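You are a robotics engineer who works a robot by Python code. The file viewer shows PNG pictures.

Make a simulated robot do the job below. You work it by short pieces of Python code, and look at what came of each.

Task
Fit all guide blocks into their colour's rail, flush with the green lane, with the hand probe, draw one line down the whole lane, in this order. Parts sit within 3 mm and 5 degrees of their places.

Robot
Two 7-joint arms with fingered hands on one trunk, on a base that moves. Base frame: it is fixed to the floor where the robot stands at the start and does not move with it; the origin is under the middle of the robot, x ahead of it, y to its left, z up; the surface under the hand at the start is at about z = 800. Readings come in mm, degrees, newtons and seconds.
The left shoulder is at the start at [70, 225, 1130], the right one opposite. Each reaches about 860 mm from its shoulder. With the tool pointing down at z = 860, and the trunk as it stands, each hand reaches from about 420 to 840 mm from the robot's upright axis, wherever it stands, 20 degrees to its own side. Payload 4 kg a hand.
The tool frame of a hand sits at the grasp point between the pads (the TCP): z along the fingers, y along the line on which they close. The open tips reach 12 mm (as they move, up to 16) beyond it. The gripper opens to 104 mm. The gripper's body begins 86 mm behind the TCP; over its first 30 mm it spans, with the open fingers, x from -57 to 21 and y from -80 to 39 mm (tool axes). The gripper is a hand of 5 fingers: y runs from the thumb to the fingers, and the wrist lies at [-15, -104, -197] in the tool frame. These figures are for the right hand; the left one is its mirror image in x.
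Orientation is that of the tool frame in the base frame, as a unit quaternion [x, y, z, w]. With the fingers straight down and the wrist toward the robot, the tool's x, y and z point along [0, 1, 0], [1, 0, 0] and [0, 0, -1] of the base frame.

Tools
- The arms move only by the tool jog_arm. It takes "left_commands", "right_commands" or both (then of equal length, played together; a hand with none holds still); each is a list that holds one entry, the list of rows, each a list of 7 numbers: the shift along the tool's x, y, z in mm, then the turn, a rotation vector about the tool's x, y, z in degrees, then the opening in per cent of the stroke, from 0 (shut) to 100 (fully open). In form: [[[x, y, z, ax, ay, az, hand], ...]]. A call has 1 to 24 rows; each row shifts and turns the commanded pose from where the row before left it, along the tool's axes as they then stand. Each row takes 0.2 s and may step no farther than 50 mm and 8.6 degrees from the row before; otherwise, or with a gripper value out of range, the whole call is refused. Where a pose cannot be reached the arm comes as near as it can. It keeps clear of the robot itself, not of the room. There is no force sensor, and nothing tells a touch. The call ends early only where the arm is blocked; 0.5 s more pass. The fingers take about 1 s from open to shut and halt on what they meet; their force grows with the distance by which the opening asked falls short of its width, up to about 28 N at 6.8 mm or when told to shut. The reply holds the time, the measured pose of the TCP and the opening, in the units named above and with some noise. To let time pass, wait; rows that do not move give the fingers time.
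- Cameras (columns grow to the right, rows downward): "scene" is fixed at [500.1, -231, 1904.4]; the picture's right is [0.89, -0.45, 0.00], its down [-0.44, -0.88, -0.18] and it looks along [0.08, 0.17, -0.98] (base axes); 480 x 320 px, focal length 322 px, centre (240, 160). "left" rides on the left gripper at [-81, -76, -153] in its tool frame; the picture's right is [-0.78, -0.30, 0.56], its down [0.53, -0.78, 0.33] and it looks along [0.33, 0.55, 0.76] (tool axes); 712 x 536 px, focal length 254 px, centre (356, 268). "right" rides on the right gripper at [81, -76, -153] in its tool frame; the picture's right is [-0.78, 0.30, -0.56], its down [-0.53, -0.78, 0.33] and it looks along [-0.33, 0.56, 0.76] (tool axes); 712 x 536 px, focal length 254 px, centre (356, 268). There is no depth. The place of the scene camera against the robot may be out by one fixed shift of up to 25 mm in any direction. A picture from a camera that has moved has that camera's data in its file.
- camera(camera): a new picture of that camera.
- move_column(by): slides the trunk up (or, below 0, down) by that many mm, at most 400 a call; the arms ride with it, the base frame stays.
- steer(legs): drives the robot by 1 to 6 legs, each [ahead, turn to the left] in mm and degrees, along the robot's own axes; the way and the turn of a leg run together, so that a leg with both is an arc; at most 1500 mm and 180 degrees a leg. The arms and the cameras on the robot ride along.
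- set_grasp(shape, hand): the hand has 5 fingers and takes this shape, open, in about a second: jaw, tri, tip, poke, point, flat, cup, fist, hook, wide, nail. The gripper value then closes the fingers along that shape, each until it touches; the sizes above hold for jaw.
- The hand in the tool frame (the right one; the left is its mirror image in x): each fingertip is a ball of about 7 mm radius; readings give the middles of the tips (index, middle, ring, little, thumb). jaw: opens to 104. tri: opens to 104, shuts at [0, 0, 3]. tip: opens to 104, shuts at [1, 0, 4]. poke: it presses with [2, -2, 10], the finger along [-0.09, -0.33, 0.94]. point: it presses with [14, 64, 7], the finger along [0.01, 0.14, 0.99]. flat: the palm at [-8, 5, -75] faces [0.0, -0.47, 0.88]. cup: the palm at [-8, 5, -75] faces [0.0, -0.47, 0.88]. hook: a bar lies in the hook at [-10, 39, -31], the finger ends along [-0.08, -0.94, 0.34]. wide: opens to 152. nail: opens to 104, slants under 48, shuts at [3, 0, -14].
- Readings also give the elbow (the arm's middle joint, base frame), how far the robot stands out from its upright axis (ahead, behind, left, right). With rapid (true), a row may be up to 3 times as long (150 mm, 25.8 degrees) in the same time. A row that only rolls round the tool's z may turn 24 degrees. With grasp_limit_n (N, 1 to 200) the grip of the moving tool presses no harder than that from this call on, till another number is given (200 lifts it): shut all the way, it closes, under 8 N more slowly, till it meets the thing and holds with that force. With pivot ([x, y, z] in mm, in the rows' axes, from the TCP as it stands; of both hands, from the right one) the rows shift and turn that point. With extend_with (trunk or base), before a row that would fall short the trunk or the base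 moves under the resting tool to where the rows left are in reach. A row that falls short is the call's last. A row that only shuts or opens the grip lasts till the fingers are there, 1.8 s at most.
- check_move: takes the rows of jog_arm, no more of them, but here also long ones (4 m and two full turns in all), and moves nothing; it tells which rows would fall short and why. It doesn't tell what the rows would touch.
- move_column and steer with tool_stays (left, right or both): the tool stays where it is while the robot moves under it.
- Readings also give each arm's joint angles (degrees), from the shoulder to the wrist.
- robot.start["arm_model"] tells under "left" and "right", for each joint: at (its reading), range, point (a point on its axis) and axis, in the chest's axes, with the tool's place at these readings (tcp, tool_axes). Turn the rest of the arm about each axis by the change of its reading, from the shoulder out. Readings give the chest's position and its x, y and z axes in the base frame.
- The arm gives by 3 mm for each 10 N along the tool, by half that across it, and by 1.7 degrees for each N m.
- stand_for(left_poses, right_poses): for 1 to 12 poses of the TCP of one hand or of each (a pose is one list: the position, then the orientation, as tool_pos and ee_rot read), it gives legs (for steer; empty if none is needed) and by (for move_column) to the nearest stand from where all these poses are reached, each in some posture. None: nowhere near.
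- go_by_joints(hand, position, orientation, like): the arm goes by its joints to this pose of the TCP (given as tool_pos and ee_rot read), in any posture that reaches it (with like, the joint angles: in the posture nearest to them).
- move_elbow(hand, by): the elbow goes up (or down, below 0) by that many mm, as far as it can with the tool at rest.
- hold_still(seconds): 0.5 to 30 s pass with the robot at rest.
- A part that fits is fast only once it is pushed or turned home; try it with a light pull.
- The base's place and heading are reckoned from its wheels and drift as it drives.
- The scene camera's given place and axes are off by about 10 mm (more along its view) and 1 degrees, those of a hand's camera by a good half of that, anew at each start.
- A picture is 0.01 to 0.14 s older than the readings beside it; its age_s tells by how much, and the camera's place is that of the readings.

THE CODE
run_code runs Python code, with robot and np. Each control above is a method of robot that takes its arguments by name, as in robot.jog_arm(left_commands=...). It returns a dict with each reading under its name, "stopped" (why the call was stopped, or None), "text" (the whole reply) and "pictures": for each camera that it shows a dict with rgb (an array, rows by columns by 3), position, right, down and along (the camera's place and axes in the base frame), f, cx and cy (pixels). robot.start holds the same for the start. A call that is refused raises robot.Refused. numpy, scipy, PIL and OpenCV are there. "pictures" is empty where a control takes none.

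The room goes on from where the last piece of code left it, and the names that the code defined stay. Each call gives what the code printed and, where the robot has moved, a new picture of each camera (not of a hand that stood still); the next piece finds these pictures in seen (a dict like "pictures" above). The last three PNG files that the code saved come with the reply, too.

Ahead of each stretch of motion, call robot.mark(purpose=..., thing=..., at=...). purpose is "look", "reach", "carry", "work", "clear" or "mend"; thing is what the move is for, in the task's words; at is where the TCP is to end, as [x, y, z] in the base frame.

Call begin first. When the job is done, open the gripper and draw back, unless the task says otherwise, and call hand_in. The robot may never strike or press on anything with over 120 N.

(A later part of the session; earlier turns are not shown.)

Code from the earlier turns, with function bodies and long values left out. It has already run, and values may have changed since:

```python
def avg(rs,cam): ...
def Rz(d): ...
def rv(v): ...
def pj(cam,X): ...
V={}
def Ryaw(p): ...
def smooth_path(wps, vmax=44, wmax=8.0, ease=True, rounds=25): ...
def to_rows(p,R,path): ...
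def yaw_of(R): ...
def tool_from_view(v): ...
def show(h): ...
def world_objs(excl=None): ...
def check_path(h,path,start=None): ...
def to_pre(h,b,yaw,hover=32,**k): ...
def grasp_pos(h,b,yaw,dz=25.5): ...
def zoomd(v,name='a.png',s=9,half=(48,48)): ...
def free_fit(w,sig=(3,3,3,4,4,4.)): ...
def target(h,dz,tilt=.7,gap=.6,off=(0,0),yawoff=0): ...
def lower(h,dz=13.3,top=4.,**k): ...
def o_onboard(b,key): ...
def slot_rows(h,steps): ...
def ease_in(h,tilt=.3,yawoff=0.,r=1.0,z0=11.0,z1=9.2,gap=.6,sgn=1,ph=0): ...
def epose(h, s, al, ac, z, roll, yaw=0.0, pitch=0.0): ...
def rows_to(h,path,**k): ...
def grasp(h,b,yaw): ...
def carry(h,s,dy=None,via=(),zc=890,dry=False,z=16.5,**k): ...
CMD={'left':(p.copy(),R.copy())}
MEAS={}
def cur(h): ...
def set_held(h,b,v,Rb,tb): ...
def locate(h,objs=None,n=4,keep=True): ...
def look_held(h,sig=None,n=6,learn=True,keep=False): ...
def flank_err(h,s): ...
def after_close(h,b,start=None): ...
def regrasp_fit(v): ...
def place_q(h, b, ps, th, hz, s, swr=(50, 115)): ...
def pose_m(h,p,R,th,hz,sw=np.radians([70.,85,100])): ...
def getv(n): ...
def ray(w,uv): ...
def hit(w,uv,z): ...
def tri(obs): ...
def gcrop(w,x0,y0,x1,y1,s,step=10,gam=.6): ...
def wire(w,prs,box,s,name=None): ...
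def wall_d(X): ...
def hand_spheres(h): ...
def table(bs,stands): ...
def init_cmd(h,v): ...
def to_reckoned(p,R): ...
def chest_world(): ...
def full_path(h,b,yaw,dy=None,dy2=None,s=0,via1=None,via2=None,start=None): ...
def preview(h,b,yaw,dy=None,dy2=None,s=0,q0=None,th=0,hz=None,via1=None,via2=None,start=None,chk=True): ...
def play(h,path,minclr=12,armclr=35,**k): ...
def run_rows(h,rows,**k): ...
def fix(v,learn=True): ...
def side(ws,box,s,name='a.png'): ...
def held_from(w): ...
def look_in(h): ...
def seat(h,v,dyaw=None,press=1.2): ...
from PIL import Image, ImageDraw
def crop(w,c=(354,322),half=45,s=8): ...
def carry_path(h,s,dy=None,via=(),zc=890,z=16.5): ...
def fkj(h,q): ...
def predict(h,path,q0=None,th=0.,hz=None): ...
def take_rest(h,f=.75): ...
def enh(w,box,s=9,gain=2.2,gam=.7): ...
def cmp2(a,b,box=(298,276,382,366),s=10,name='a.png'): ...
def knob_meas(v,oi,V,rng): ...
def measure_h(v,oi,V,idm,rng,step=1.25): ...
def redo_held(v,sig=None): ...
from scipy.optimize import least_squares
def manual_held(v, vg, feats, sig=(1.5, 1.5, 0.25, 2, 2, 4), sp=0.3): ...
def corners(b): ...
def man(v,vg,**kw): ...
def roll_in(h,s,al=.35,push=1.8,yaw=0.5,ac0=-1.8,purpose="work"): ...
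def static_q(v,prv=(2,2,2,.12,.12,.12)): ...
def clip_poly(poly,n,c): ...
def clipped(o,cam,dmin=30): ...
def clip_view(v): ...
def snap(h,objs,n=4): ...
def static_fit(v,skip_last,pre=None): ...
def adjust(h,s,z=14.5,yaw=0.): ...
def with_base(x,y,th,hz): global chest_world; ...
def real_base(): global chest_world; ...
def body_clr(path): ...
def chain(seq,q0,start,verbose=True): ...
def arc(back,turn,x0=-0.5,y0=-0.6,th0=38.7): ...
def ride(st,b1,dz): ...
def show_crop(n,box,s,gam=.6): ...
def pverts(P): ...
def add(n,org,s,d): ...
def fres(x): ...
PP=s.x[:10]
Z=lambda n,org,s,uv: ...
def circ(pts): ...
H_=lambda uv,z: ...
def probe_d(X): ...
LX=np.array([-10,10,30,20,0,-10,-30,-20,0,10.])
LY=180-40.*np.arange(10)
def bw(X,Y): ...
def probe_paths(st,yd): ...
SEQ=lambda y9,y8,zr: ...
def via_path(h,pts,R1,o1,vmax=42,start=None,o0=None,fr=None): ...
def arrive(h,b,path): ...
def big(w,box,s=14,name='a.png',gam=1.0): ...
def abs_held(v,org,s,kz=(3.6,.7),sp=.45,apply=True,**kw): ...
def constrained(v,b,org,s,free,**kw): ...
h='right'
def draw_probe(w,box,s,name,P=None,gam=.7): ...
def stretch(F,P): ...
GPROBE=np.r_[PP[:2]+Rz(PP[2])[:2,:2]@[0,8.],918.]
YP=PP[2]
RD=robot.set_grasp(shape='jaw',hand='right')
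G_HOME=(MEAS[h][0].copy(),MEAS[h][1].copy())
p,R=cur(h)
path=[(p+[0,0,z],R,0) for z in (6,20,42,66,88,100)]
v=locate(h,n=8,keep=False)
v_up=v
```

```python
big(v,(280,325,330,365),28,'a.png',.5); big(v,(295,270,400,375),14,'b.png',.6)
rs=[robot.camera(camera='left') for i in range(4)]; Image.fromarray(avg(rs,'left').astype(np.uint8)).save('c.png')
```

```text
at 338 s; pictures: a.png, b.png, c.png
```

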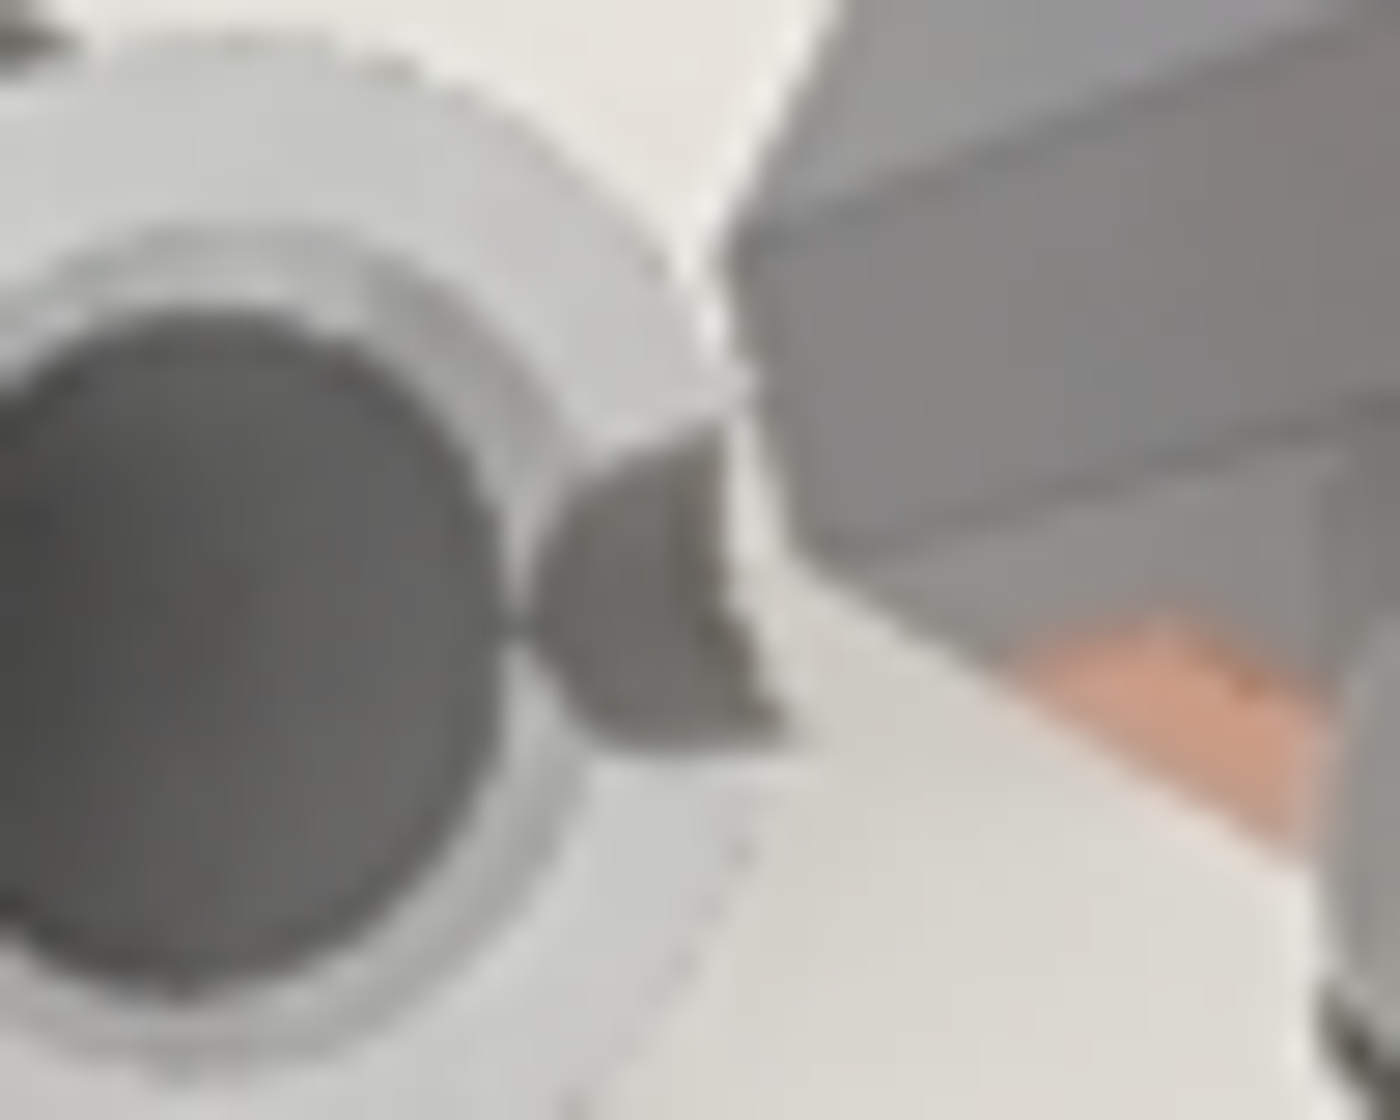

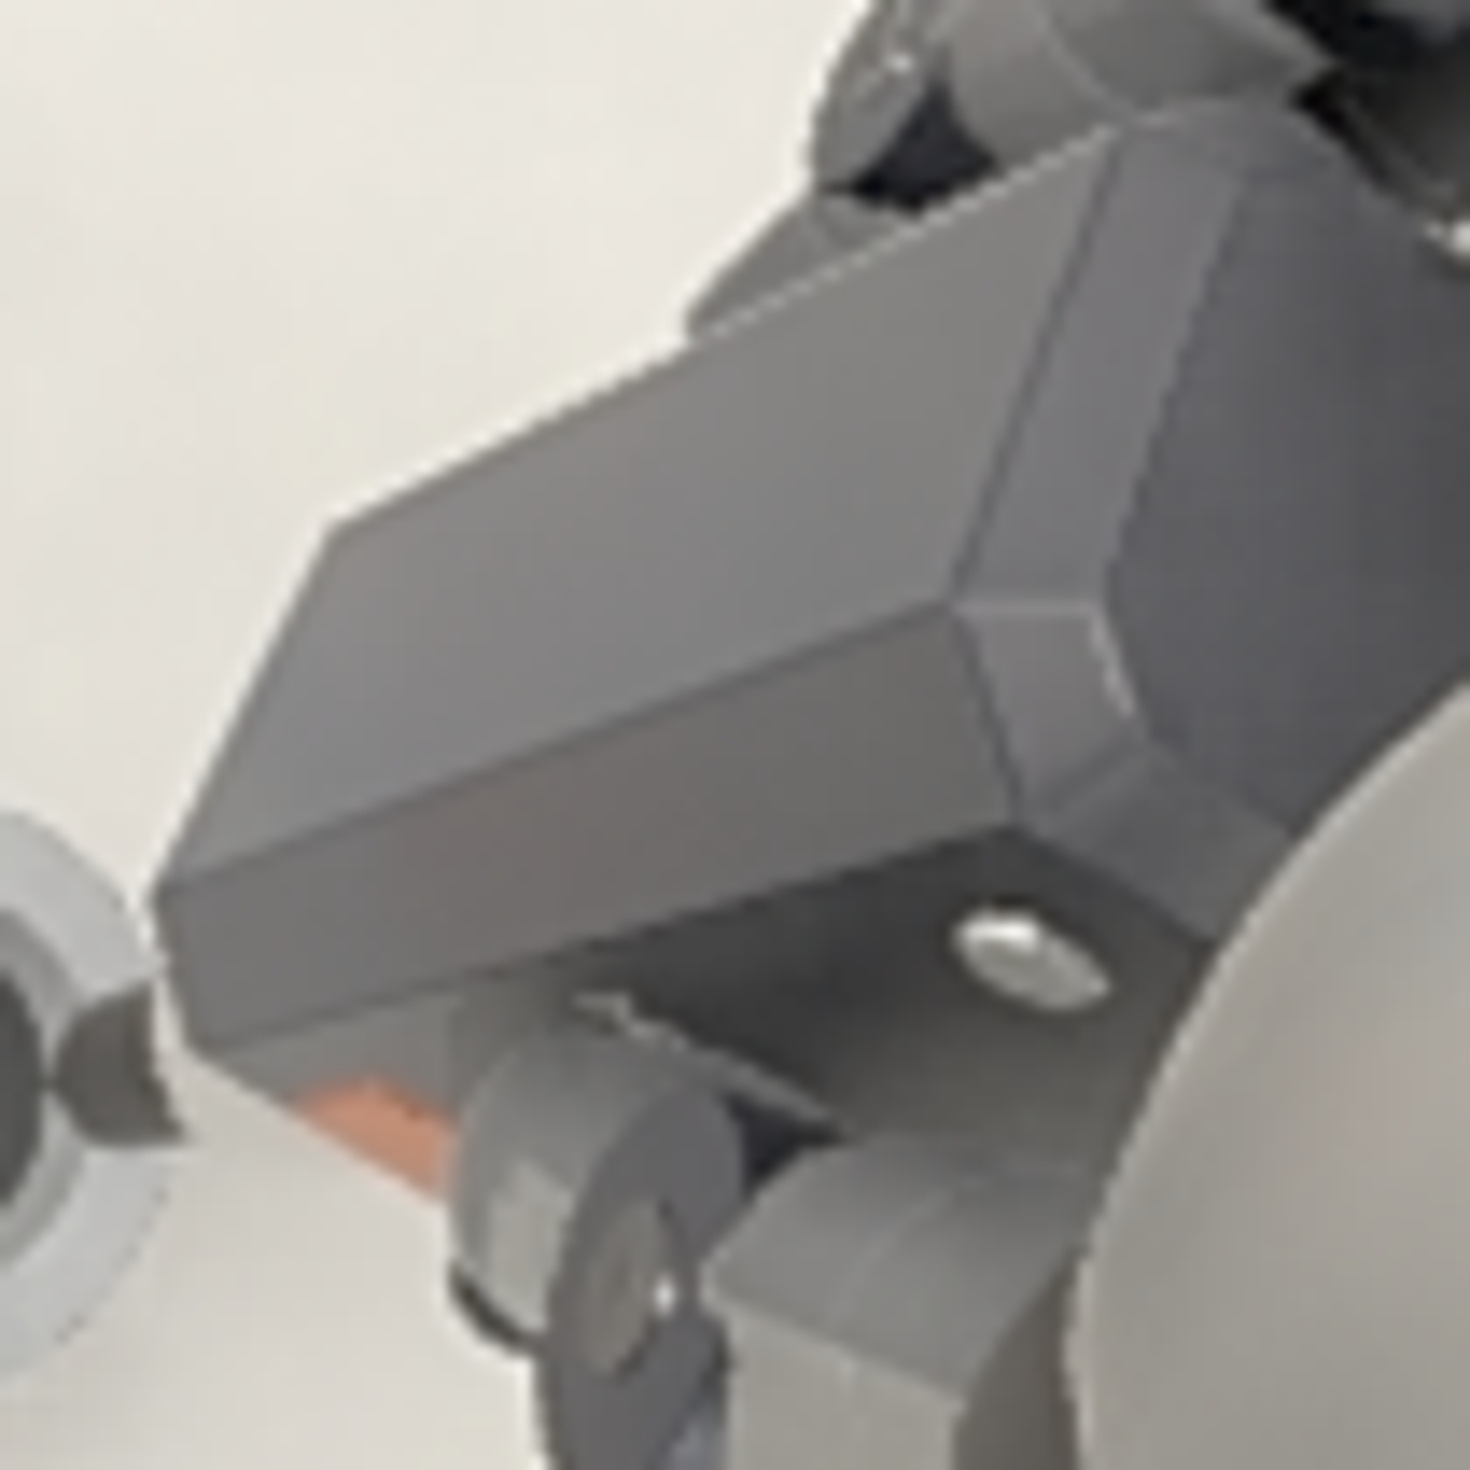

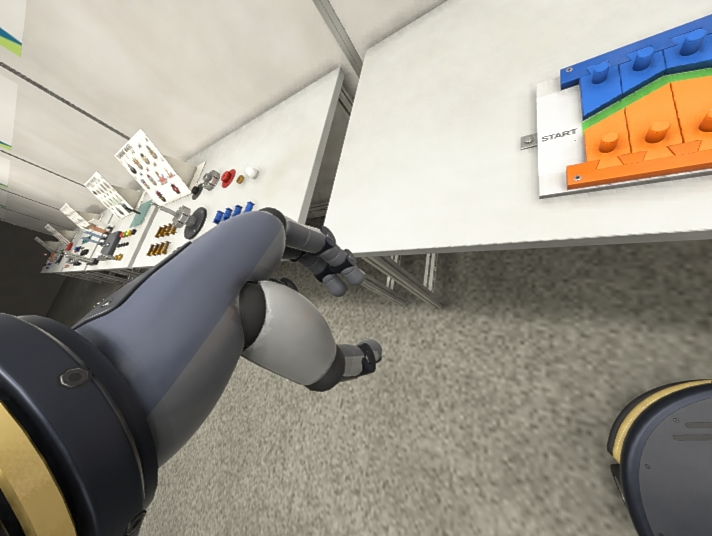

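```python
PL=pverts(np.r_[0,0,0,PP[3:]])-[0,0,PP[9]]   # probe frame: origin at the middle of the handle's underside
def probe_fit(v,org,s,pts,R0=None,t0=None,sig=(3,3,1.,6,6,8),tip=None):
    p,R=tool_from_view(v); cam=v.cam(V); X=PL[list(pts)]; U=np.array(org)+np.array(list(pts.values()),float)/s
    def pose(w): return R@R0@rv(w[3:]),p+R@(t0+w[:3])
    def f(w):
        Rb,tb=pose(w); return np.r_[((pj(cam,X@Rb.T+tb)-U)/.35).ravel(),w/np.array(sig)]
    q=least_squares(f,np.zeros(6)); Rb,tb=pose(q.x); sd=np.sqrt(np.diag(np.linalg.inv(q.jac.T@q.jac)))
    print('probe',q.x.round(2),'sd',sd.round(2),'res',(q.fun[:-6]*.35).round(1),'axis',np.degrees(Rb[:2,2]).round(2)); return R.T@Rb,R.T@(tb-p)
p,R=G_HOME; R0=R.T@Rz(PP[2]); t0=R.T@(np.r_[PP[:2],PP[9]]-p); print(t0)
PR_,PT_=probe_fit(v_up,(295,270),14,{5:(1118,132),6:(952,600),7:(1020,826),13:(1250,182),14:(1098,602),15:(1143,746),21:(331,528),22:(153,892),23:(200,1056)},R0,t0); print(PT_)
p,R=tool_from_view(v_up); cam=v_up.cam(V)
for L in (30,40,50,55,60,65,70,75,80):
    X=p+R@(PT_+PR_@[0,0,-L]); u=pj(cam,X); print(L,((u-(280,325))*28).round(0),(PT_+PR_@[0,0,-L]).round(1),'mm/px',(np.dot(X-cam[1],cam[0][:,2])/254).round(2))
```

```text
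[-8.26  0.31 30.98]
probe [-0.19 -2.37 -0.32 -0.66  0.61 -2.94] sd [0.25 0.32 0.58 0.17 0.16 0.38] res [ 0.3 -0.2 -0.3  0.7 -0.2 -0.1 -0.5  0.2  0.4  0.2  0.2 -0.8  0.3 -0.2  0.   0.4 -0.3 -0.3] axis [0.56 0.74]
[-8.45 -2.06 30.66]
30 [1163.  463.] [-8.7 -2.3 60.7] mm/px 0.89
40 [1022.  502.] [-8.8 -2.3 70.7] mm/px 0.92
50 [891. 538.] [-8.8 -2.4 80.7] mm/px 0.95
55 [828. 556.] [-8.9 -2.4 85.7] mm/px 0.97
60 [767. 573.] [-8.9 -2.5 90.7] mm/px 0.98
65 [708. 589.] [-9.  -2.5 95.7] mm/px 0.99
70 [651. 605.] [ -9.   -2.5 100.7] mm/px 1.01
75 [595. 620.] [ -9.   -2.6 105.7] mm/px 1.02
80 [541. 635.] [ -9.1  -2.6 110.7] mm/px 1.04
at 338 s; pictures: none, as the robot has not moved
```

```python
TIP=PT_+PR_@[0,0,-80.]; ZP=V['brd'][3]; print(TIP,ZP,LX,LY)
def lane_x(Y): return np.interp(-Y,-np.array(LY,float),LX)
def tip_pose(X,Y,dz,yaw):
    R=Ryaw(yaw); return np.r_[bw(X,Y),ZP+dz]-R@TIP,R
YD=76
p,R=cur(h); tp,tR=tip_pose(lane_x(179),179,22,YD); y0=yaw_of(R)
path=smooth_path([(p,R,0),(p+.15*(tp-p)*[1,1,0]+[0,0,2],Ryaw(y0+.15*(YD-y0)),0),(p+.9*(tp-p)*[1,1,0]+[0,0,-42],Ryaw(y0+.95*(YD-y0)),0),(tp,tR,0)],vmax=42)
line=[tip_pose(lane_x(Y),Y,-2,YD)+(0,) for Y in (179,140,100,60,20,-20,-60,-100,-140,-179)]
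print(len(path),check_path(h,path+line)); F=predict(h,path+line); print(np.c_[F[:,:10],stretch(F,None)].round(0)[-14:], body_clr(path+line))
print([ (q+Q@TIP).round(0).tolist() for q,Q,_ in path])
```

```text
[ -9.08  -2.59 110.65] 811.5467368420927 [-10.  10.  30.  20.   0. -10. -30. -20.   0.  10.] [ 180.  140.  100.   60.   20.  -20.  -60. -100. -140. -180.]
15 every row is in reach
[[  81.    8. -105.   77.   58.  -42.   44.  365. -111. 1271.  526.]
 [  79.    1. -104.   66.   66.  -39.   33.  347.  -76. 1264.  558.]
 [  76.   -7. -104.   53.   72.  -37.   22.  319.  -41. 1246.  590.]
 [  74.  -10. -103.   47.   75.  -36.   17.  305.  -27. 1238.  603.]
 [  71.  -12. -103.   42.   75.  -34.   14.  294.  -22. 1223.  611.]
 [  73.   -4. -104.   51.   74.  -33.   15.  324.  -57. 1227.  594.]
 [  73.    3. -104.   58.   74.  -33.   14.  345.  -92. 1231.  580.]
 [  75.   11. -106.   70.   67.  -32.   23.  365. -133. 1238.  548.]
 [  75.   19. -106.   82.   58.  -33.   32.  377. -175. 1240.  510.]
 [  74.   26. -107.   90.   53.  -34.   35.  382. -215. 1242.  481.]
 [  73.   33. -106.   99.   47.  -35.   38.  382. -257. 1241.  446.]
 [  74.   39. -108.  102.   49.  -32.   35.  380. -292. 1252.  436.]
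 [  77.   44. -112.  101.   55.  -27.   27.  377. -320. 1267.  437.]
 [  80.   49. -116.  102.   61.  -23.   20.  371. -347. 1281.  435.]] 194
[[443.0, -149.0, 908.0], [437.0, -110.0, 909.0], [431.0, -71.0, 908.0], [425.0, -32.0, 903.0], [419.0, 7.0, 899.0], [413.0, 46.0, 895.0], [407.0, 85.0, 890.0], [401.0, 124.0, 886.0], [395.0, 163.0, 882.0], [389.0, 202.0, 878.0], [383.0, 241.0, 873.0], [377.0, 281.0, 869.0], [371.0, 319.0, 862.0], [365.0, 353.0, 842.0], [363.0, 366.0, 834.0]]
at 338 s; pictures: scene
```

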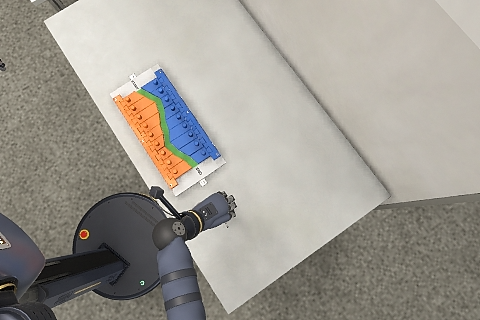

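```python
robot.mark(purpose="carry",thing="hand probe",at=tip_pose(lane_x(179),179,0,YD)[0].tolist())
run_rows(h,to_rows(p,R,path)); show(h)
v=locate(h,n=6); v_s=v; print(MEAS[h][0],RD['right_fingertips']); big(v,(240,270,390,400),10,'a.png',.7)
vl=snap('left',world_objs(),8); r=static_fit(vl,False); print(r,V['v_'+vl.name]); big(vl,(520,20,680,170),9,'b.png',.8)
```

```text
t 341.5 right pos [354.2 370.3 945.7] yaw 75.8 gap 26.2 q [71, -10, -94, 47, 68, -40, 14] elb [ 295.  -33. 1221.] chest z 1327.8
r163 (587, 0.19) [-0.84  0.7  -0.31 -0.05 -0.1   0.11] off [-2.27  3.3   1.39] [-0.1  -0.07  0.36]
[352.4  374.25 945.59] [[5.1, 22.0, 4.4], [-10.0, 21.9, 3.6], [-27.0, 22.2, 0.2], [-43.2, 18.5, -11.9], [-0.5, -22.2, 2.8]]
(441, 0.22) [-0.79  0.03 -0.05 -0.01 -0.    0.02]
at 342 s; pictures: scene, right, a.png, b.png
```

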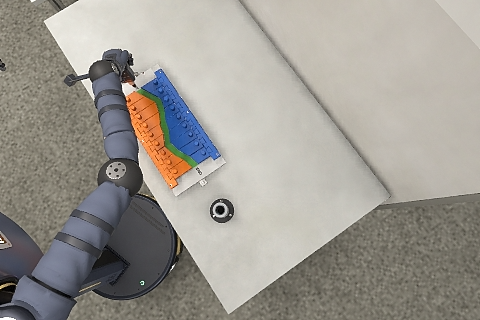

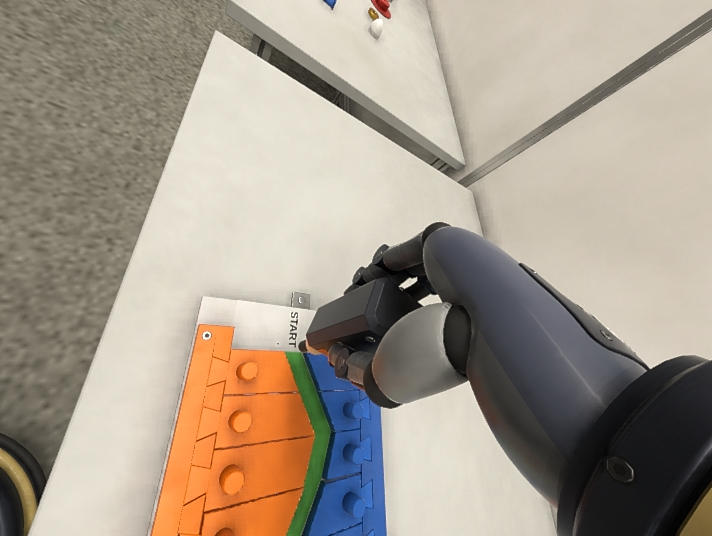

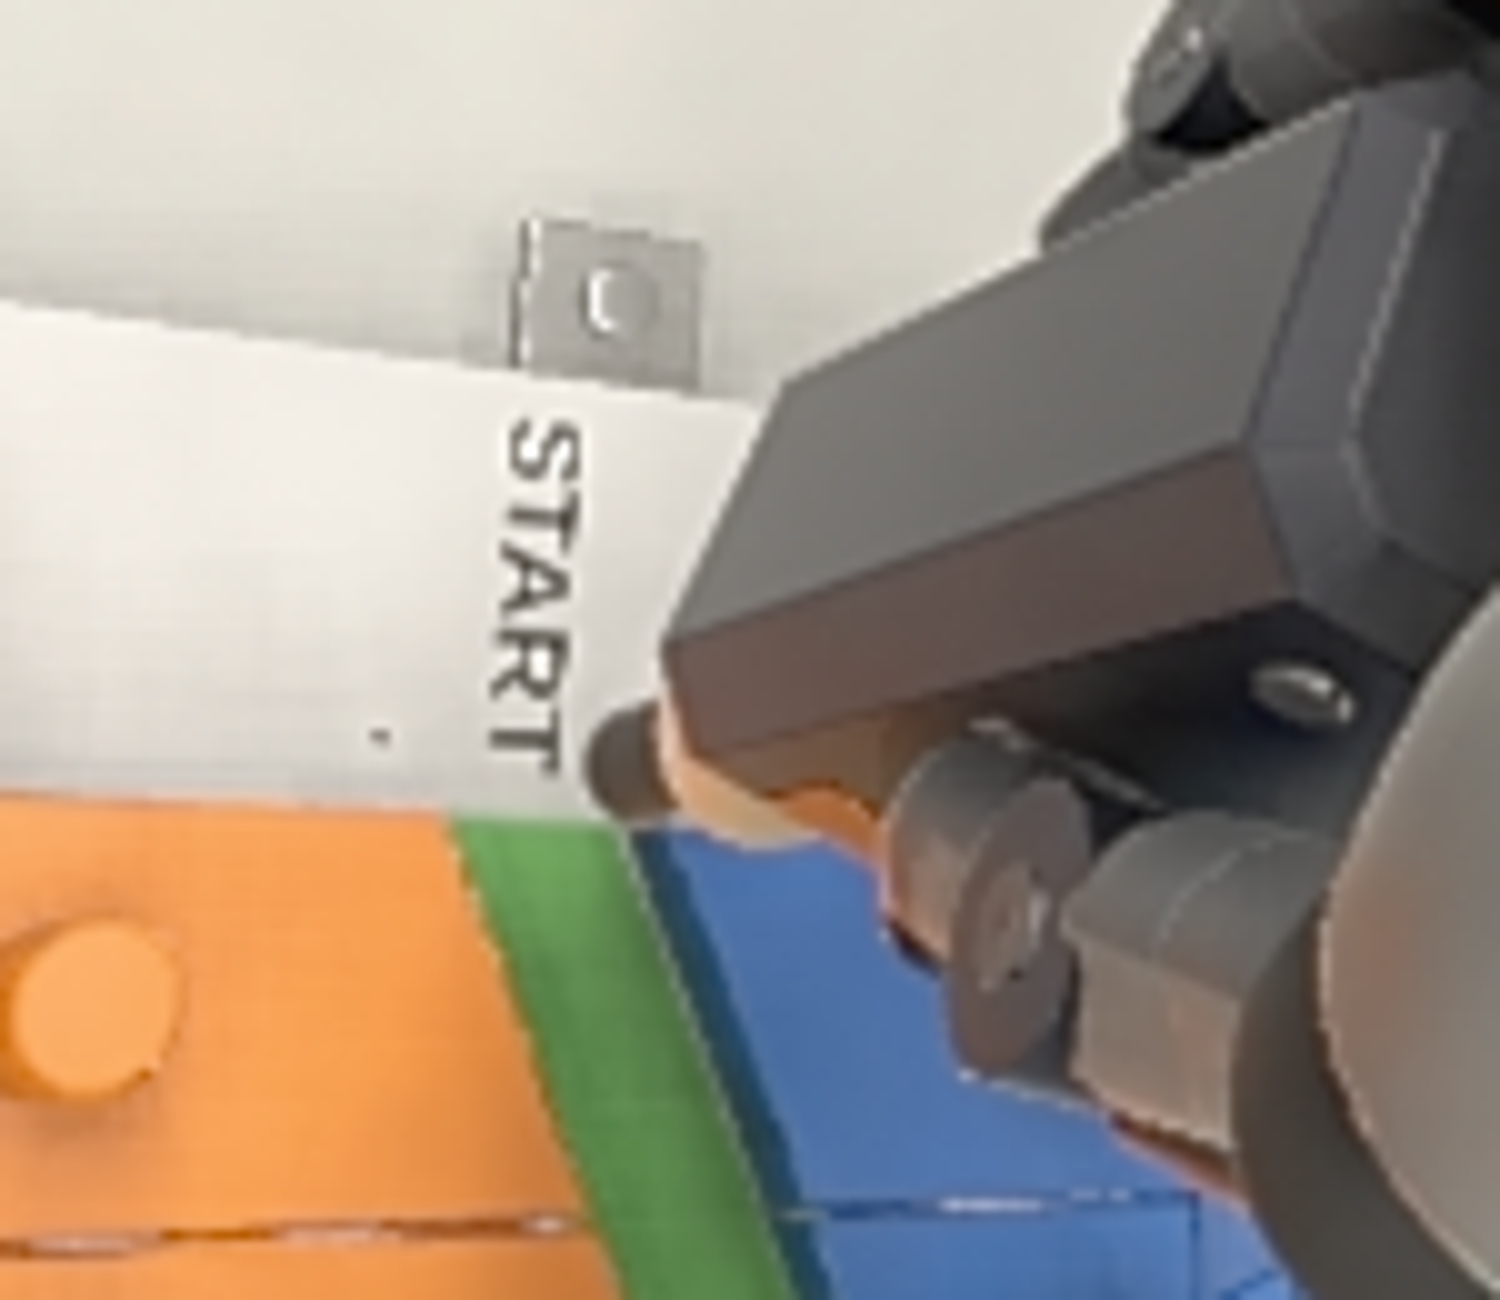

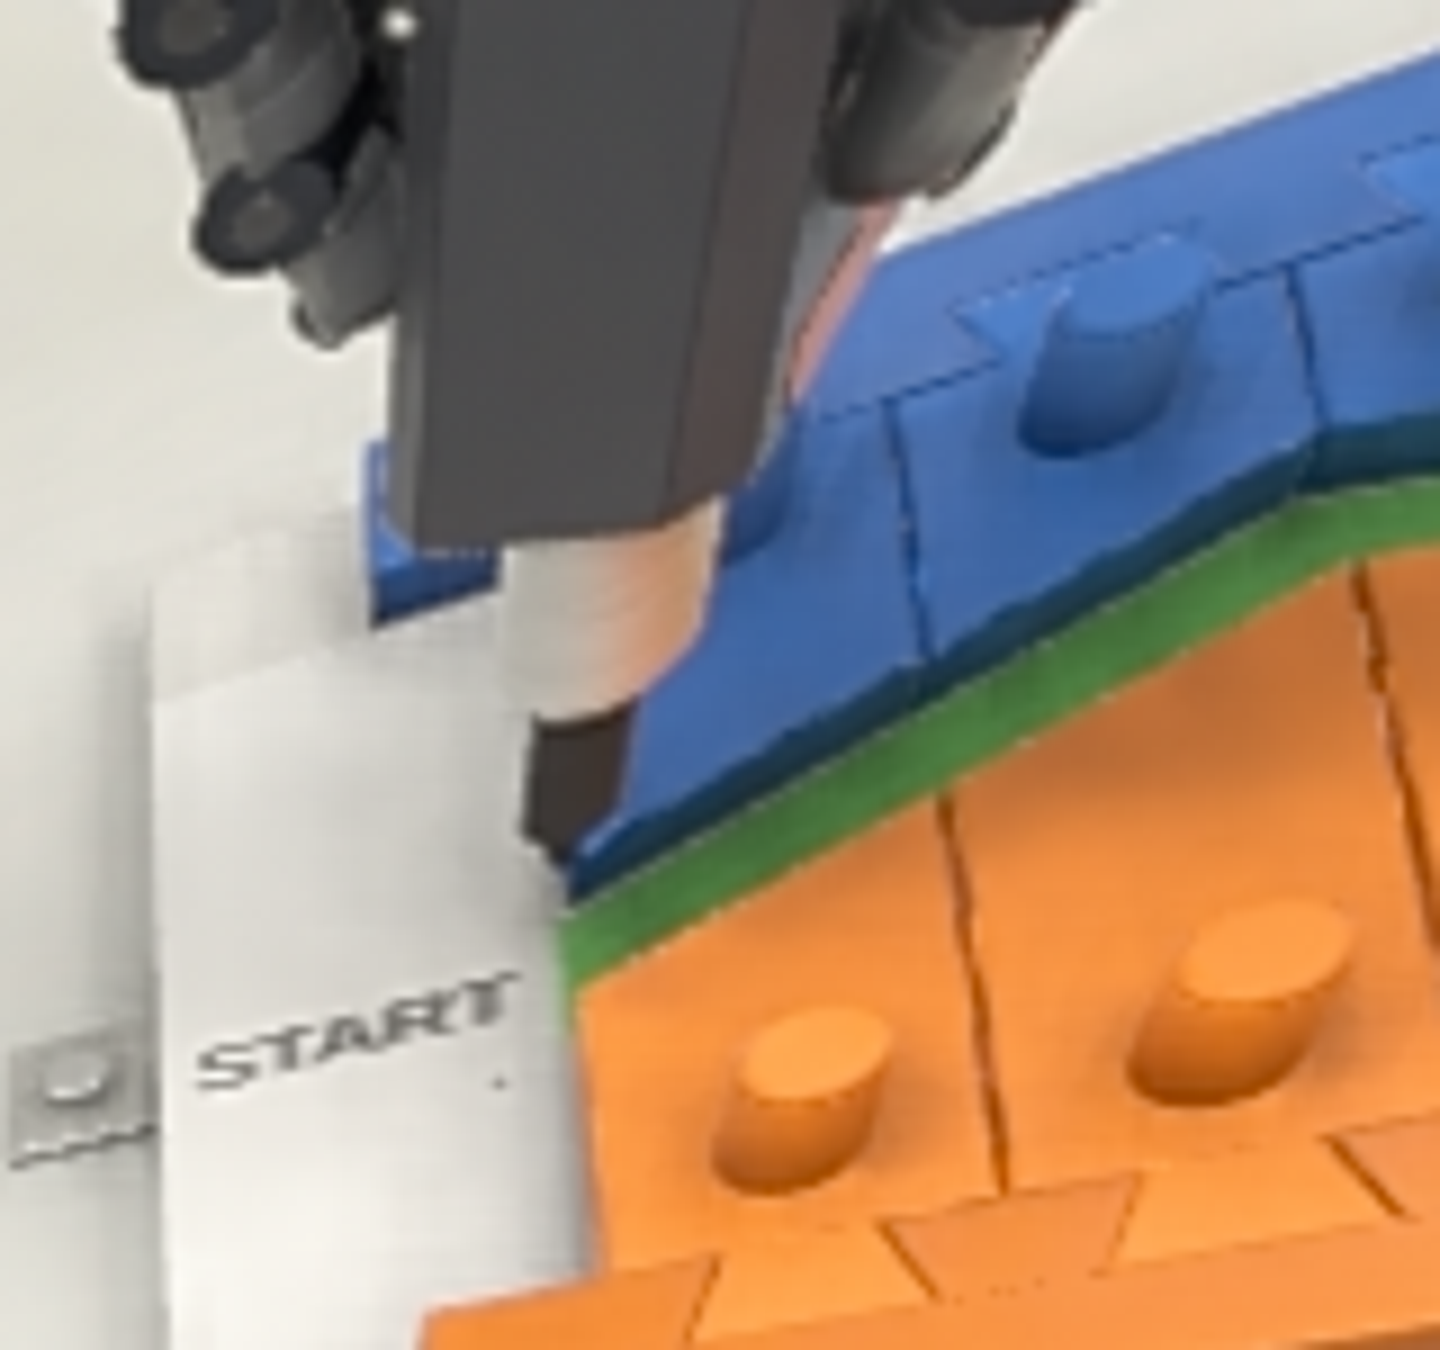

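```python
big(vl,(568,92,604,128),32,'a.png',.55); big(v,(290,332,322,364),32,'b.png',.55); big(v,(295,270,400,375),14,'c.png',.6)
```

```text
at 342 s; pictures: a.png, b.png, c.png
```

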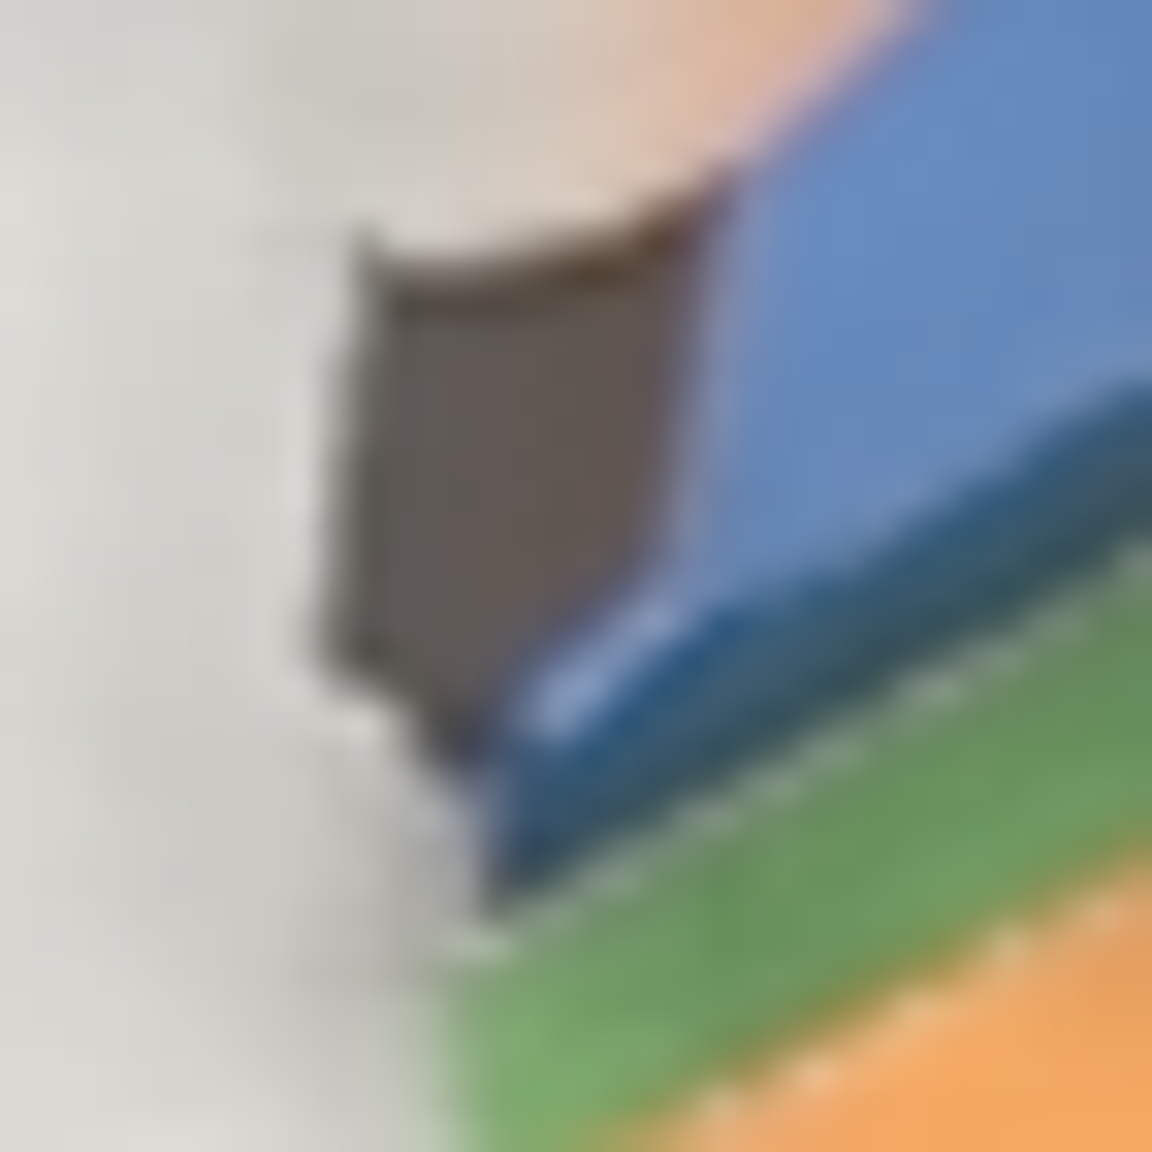

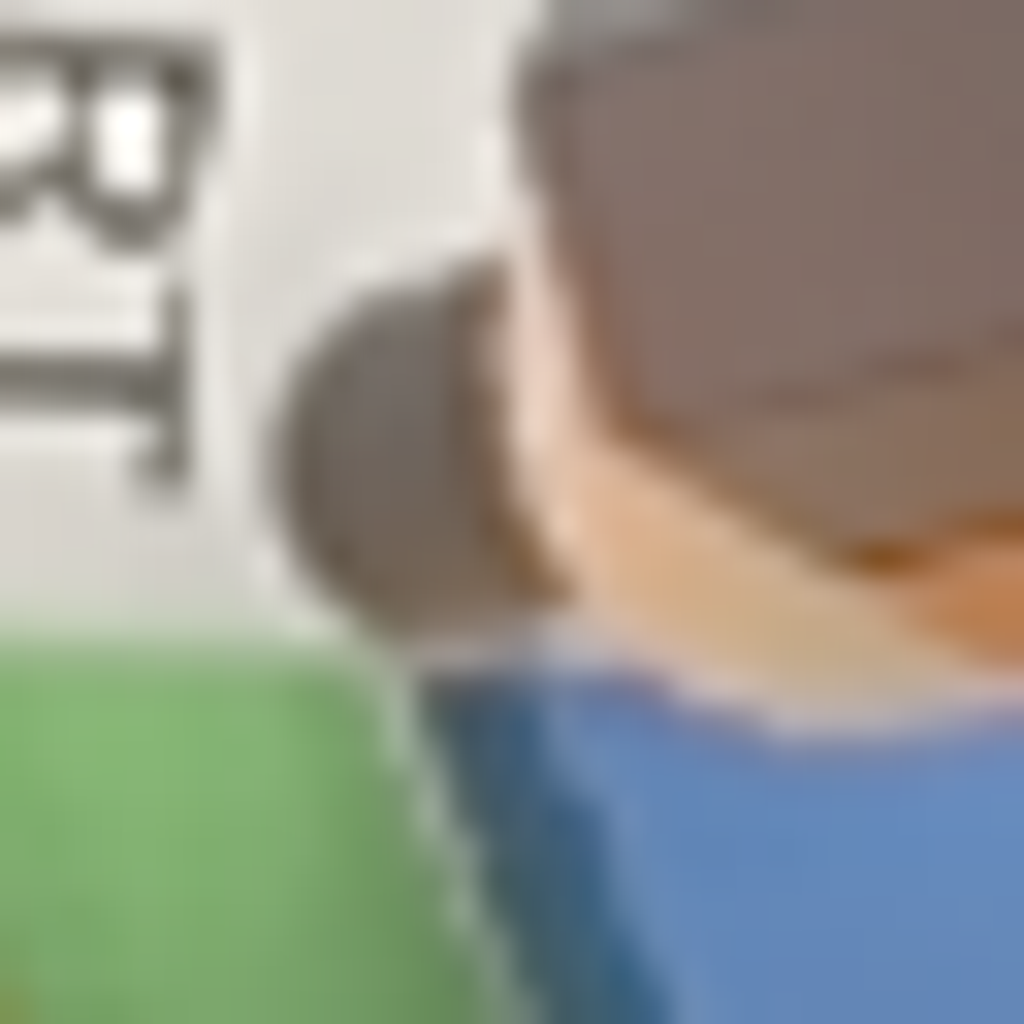

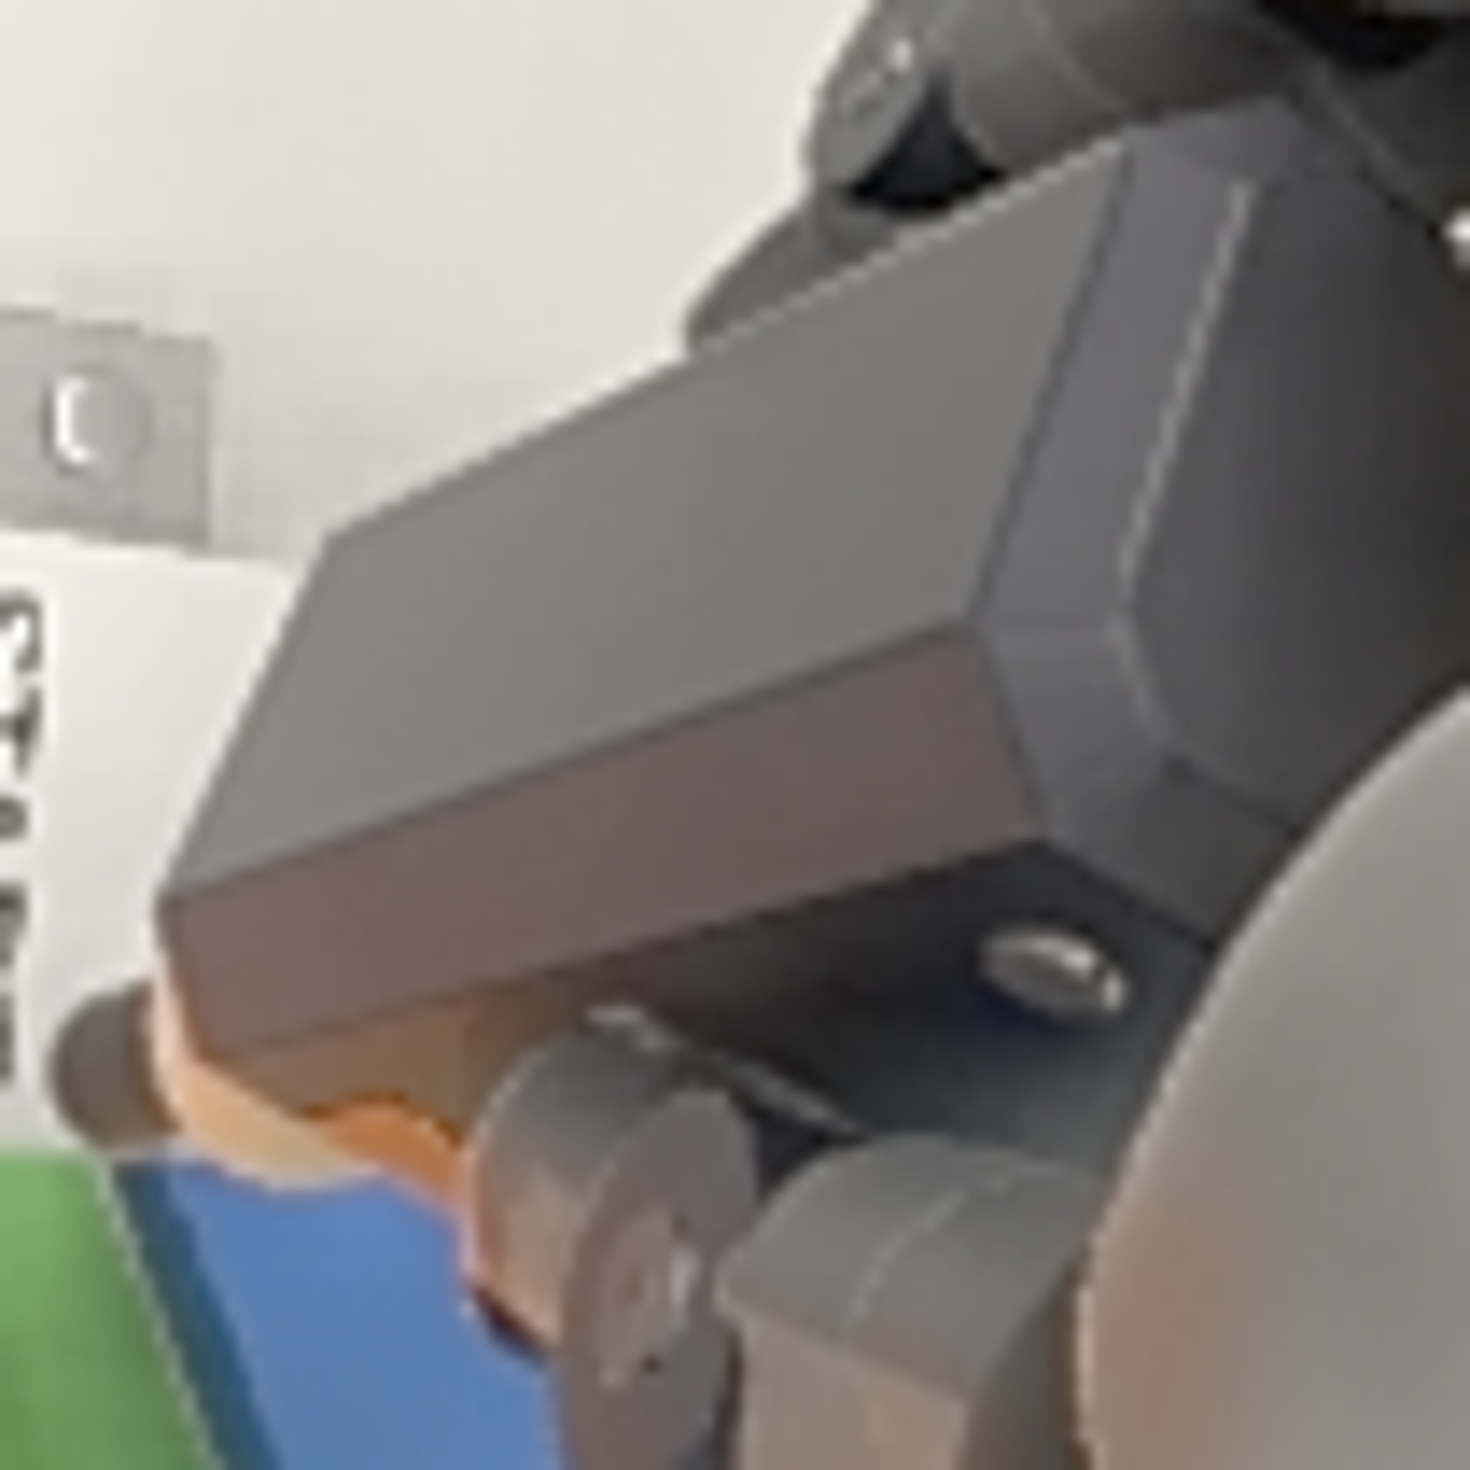

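```python
def P_(org,s,u): return np.array(org)+np.array(u,float)/s
cr,cl=v.cam(V),vl.cam(V); p,R=tool_from_view(v)
ptsR={5:(1130,135),6:(975,612),7:(1045,836),13:(1250,186),14:(1120,616),15:(1165,752),21:(329,537),22:(160,904),23:(212,1066)}
ptsL={20:(387,515),21:(413,551),22:(660,528),23:(748,482)}
def f(w):
    Rb=R@PR_@rv(w[3:6]); tb=p+R@(PT_+w[:3]); W=lambda X:np.atleast_2d(X)@Rb.T+tb
    r=[(pj(cr,W(PL[list(ptsR)]))-P_((295,270),14,list(ptsR.values())))/.35,(pj(cl,W(PL[list(ptsL)]))-P_((520,20),9,list(ptsL.values())))/.5,
       (pj(cr,W([0,0,-w[6]]))-P_((290,332),32,(452,465)))/.35,(pj(cl,W([0,0,-w[6]]))-P_((568,92),32,(490,612)))/.5,(pj(cl,W([0,0,-w[7]]))-P_((568,92),32,(465,785)))/.5]
    return np.r_[np.concatenate([a.ravel() for a in r]),w[:6]/np.array([2,2,1,3,3,4])]
q=least_squares(f,np.r_[np.zeros(6),70,80]); print(q.x.round(2),np.sqrt(np.diag(np.linalg.inv(q.jac.T@q.jac))).round(2)); print(q.fun.round(1))
w=q.x; PR2=PR_@rv(w[3:6]); PT2=PT_+w[:3]
def board(X): return np.r_[((X-np.r_[V['brd'][:2],0])@Rz(V['brd'][2]))[:2],X[2]-ZP]
for L in (w[6],w[7]): t=PT2+PR2@[0,0,-L]; print(L.round(1),t.round(2),board(p+R@t).round(2))
print('axis',np.degrees((R@PR2)[:2,2]).round(2)); d=(p+R@t)-cl[1]; print('left view elevation',np.degrees(np.arctan2(-d[2],np.hypot(*d[:2]))),np.linalg.norm(d))
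```

```text
[-0.82  0.74  1.37  0.46  0.43  1.34 68.26 77.93] [0.21 0.17 0.33 0.12 0.11 0.32 0.75 0.92]
[-0.5  0.9 -1.1  1.8 -0.6 -0.8 -0.1  1.5  0.7 -0.4  0.6 -2.3  1.  -0.9  0.5  0.5 -0.8 -1.3 -1.1  0.5  0.9 -0.   0.6 -0.8  0.8 -1.8 -1.3 -0.3 -0.  -1.1 -0.2 -0.  -0.4  0.4  1.4  0.2  0.1  0.3]
68.3 [ -9.23  -2.26 100.28] [-10.89 182.69  33.78]
77.9 [ -9.22  -2.4  109.94] [-10.93 182.55  24.12]
axis [0.15 0.86]
left view elevation 45.84175432866671 490.50045752806994
at 342 s; pictures: none, as the robot has not moved
```

```python
TIP=np.array([-9.2,-2.4,109.4]); PR_,PT_=PR2,PT2
take_rest(h,1.)
p,R=cur(h); robot.mark(purpose="work",thing="hand probe",at=tip_pose(lane_x(179),179,0,YD)[0].tolist())
path=[tip_pose(X,Y,dz,YD)+(0,) for X,Y,dz in ((-10.2,180.8,17),(-9.6,179.2,8),(-9.5,179,2.5),(-9.5,179,-.5),(-9.5,179,-2.))]
run_rows(h,to_rows(p,R,path)); show(h)
def look_tip(n=6,left=True):
    v=snap(h,world_objs(),n); r=static_fit(v,False); print(v.name,r,V['v_'+v.name],fix(v,False)); p,R=MEAS[h]
    print('   tip (rigid) on board',board(p+R@TIP).round(2),'aim',board(cur(h)[0]+cur(h)[1]@TIP).round(2),RD['right_fingertips'])
    vl=None
    if left: vl=snap('left',world_objs(),n); r=static_fit(vl,False); print('   left',r,V['v_'+vl.name])
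    return v,vl
v_l0=vl; v,vl=look_tip(); v_t=v; vl_t=vl
big(vl,(520,20,680,170),9,'a.png',.7); big(vl,(566,104,602,140),32,'b.png',.55); big(v,(295,270,400,375),14,'c.png',.6)
```

```text
rest [-1.05  1.96  0.64] bias [-1.54  3.34  0.86]
t 342.9 right pos [357.7 366.3 919.2] yaw 75.8 gap 26.2 q [68, -11, -94, 42, 68, -38, 11] elb [ 290.  -34. 1204.] chest z 1327.8
r165 (592, 0.2) [-0.4   0.77 -0.79 -0.04 -0.09  0.06] off [ 1.94 -0.5  -0.31] [-0.12 -0.08  0.31]
   tip (rigid) on board [ -7.5  178.04  -2.29] aim [ -9.5 179.   -2. ] [[6.0, 21.5, 3.5], [-10.0, 21.9, 3.6], [-27.7, 22.0, 0.2], [-43.2, 18.5, -11.9], [-0.5, -22.2, 2.8]]
   left (379, 0.25) [-0.58  0.01  0.03 -0.02 -0.01  0.01]
at 343 s; pictures: scene, right, a.png, b.png, c.png
```

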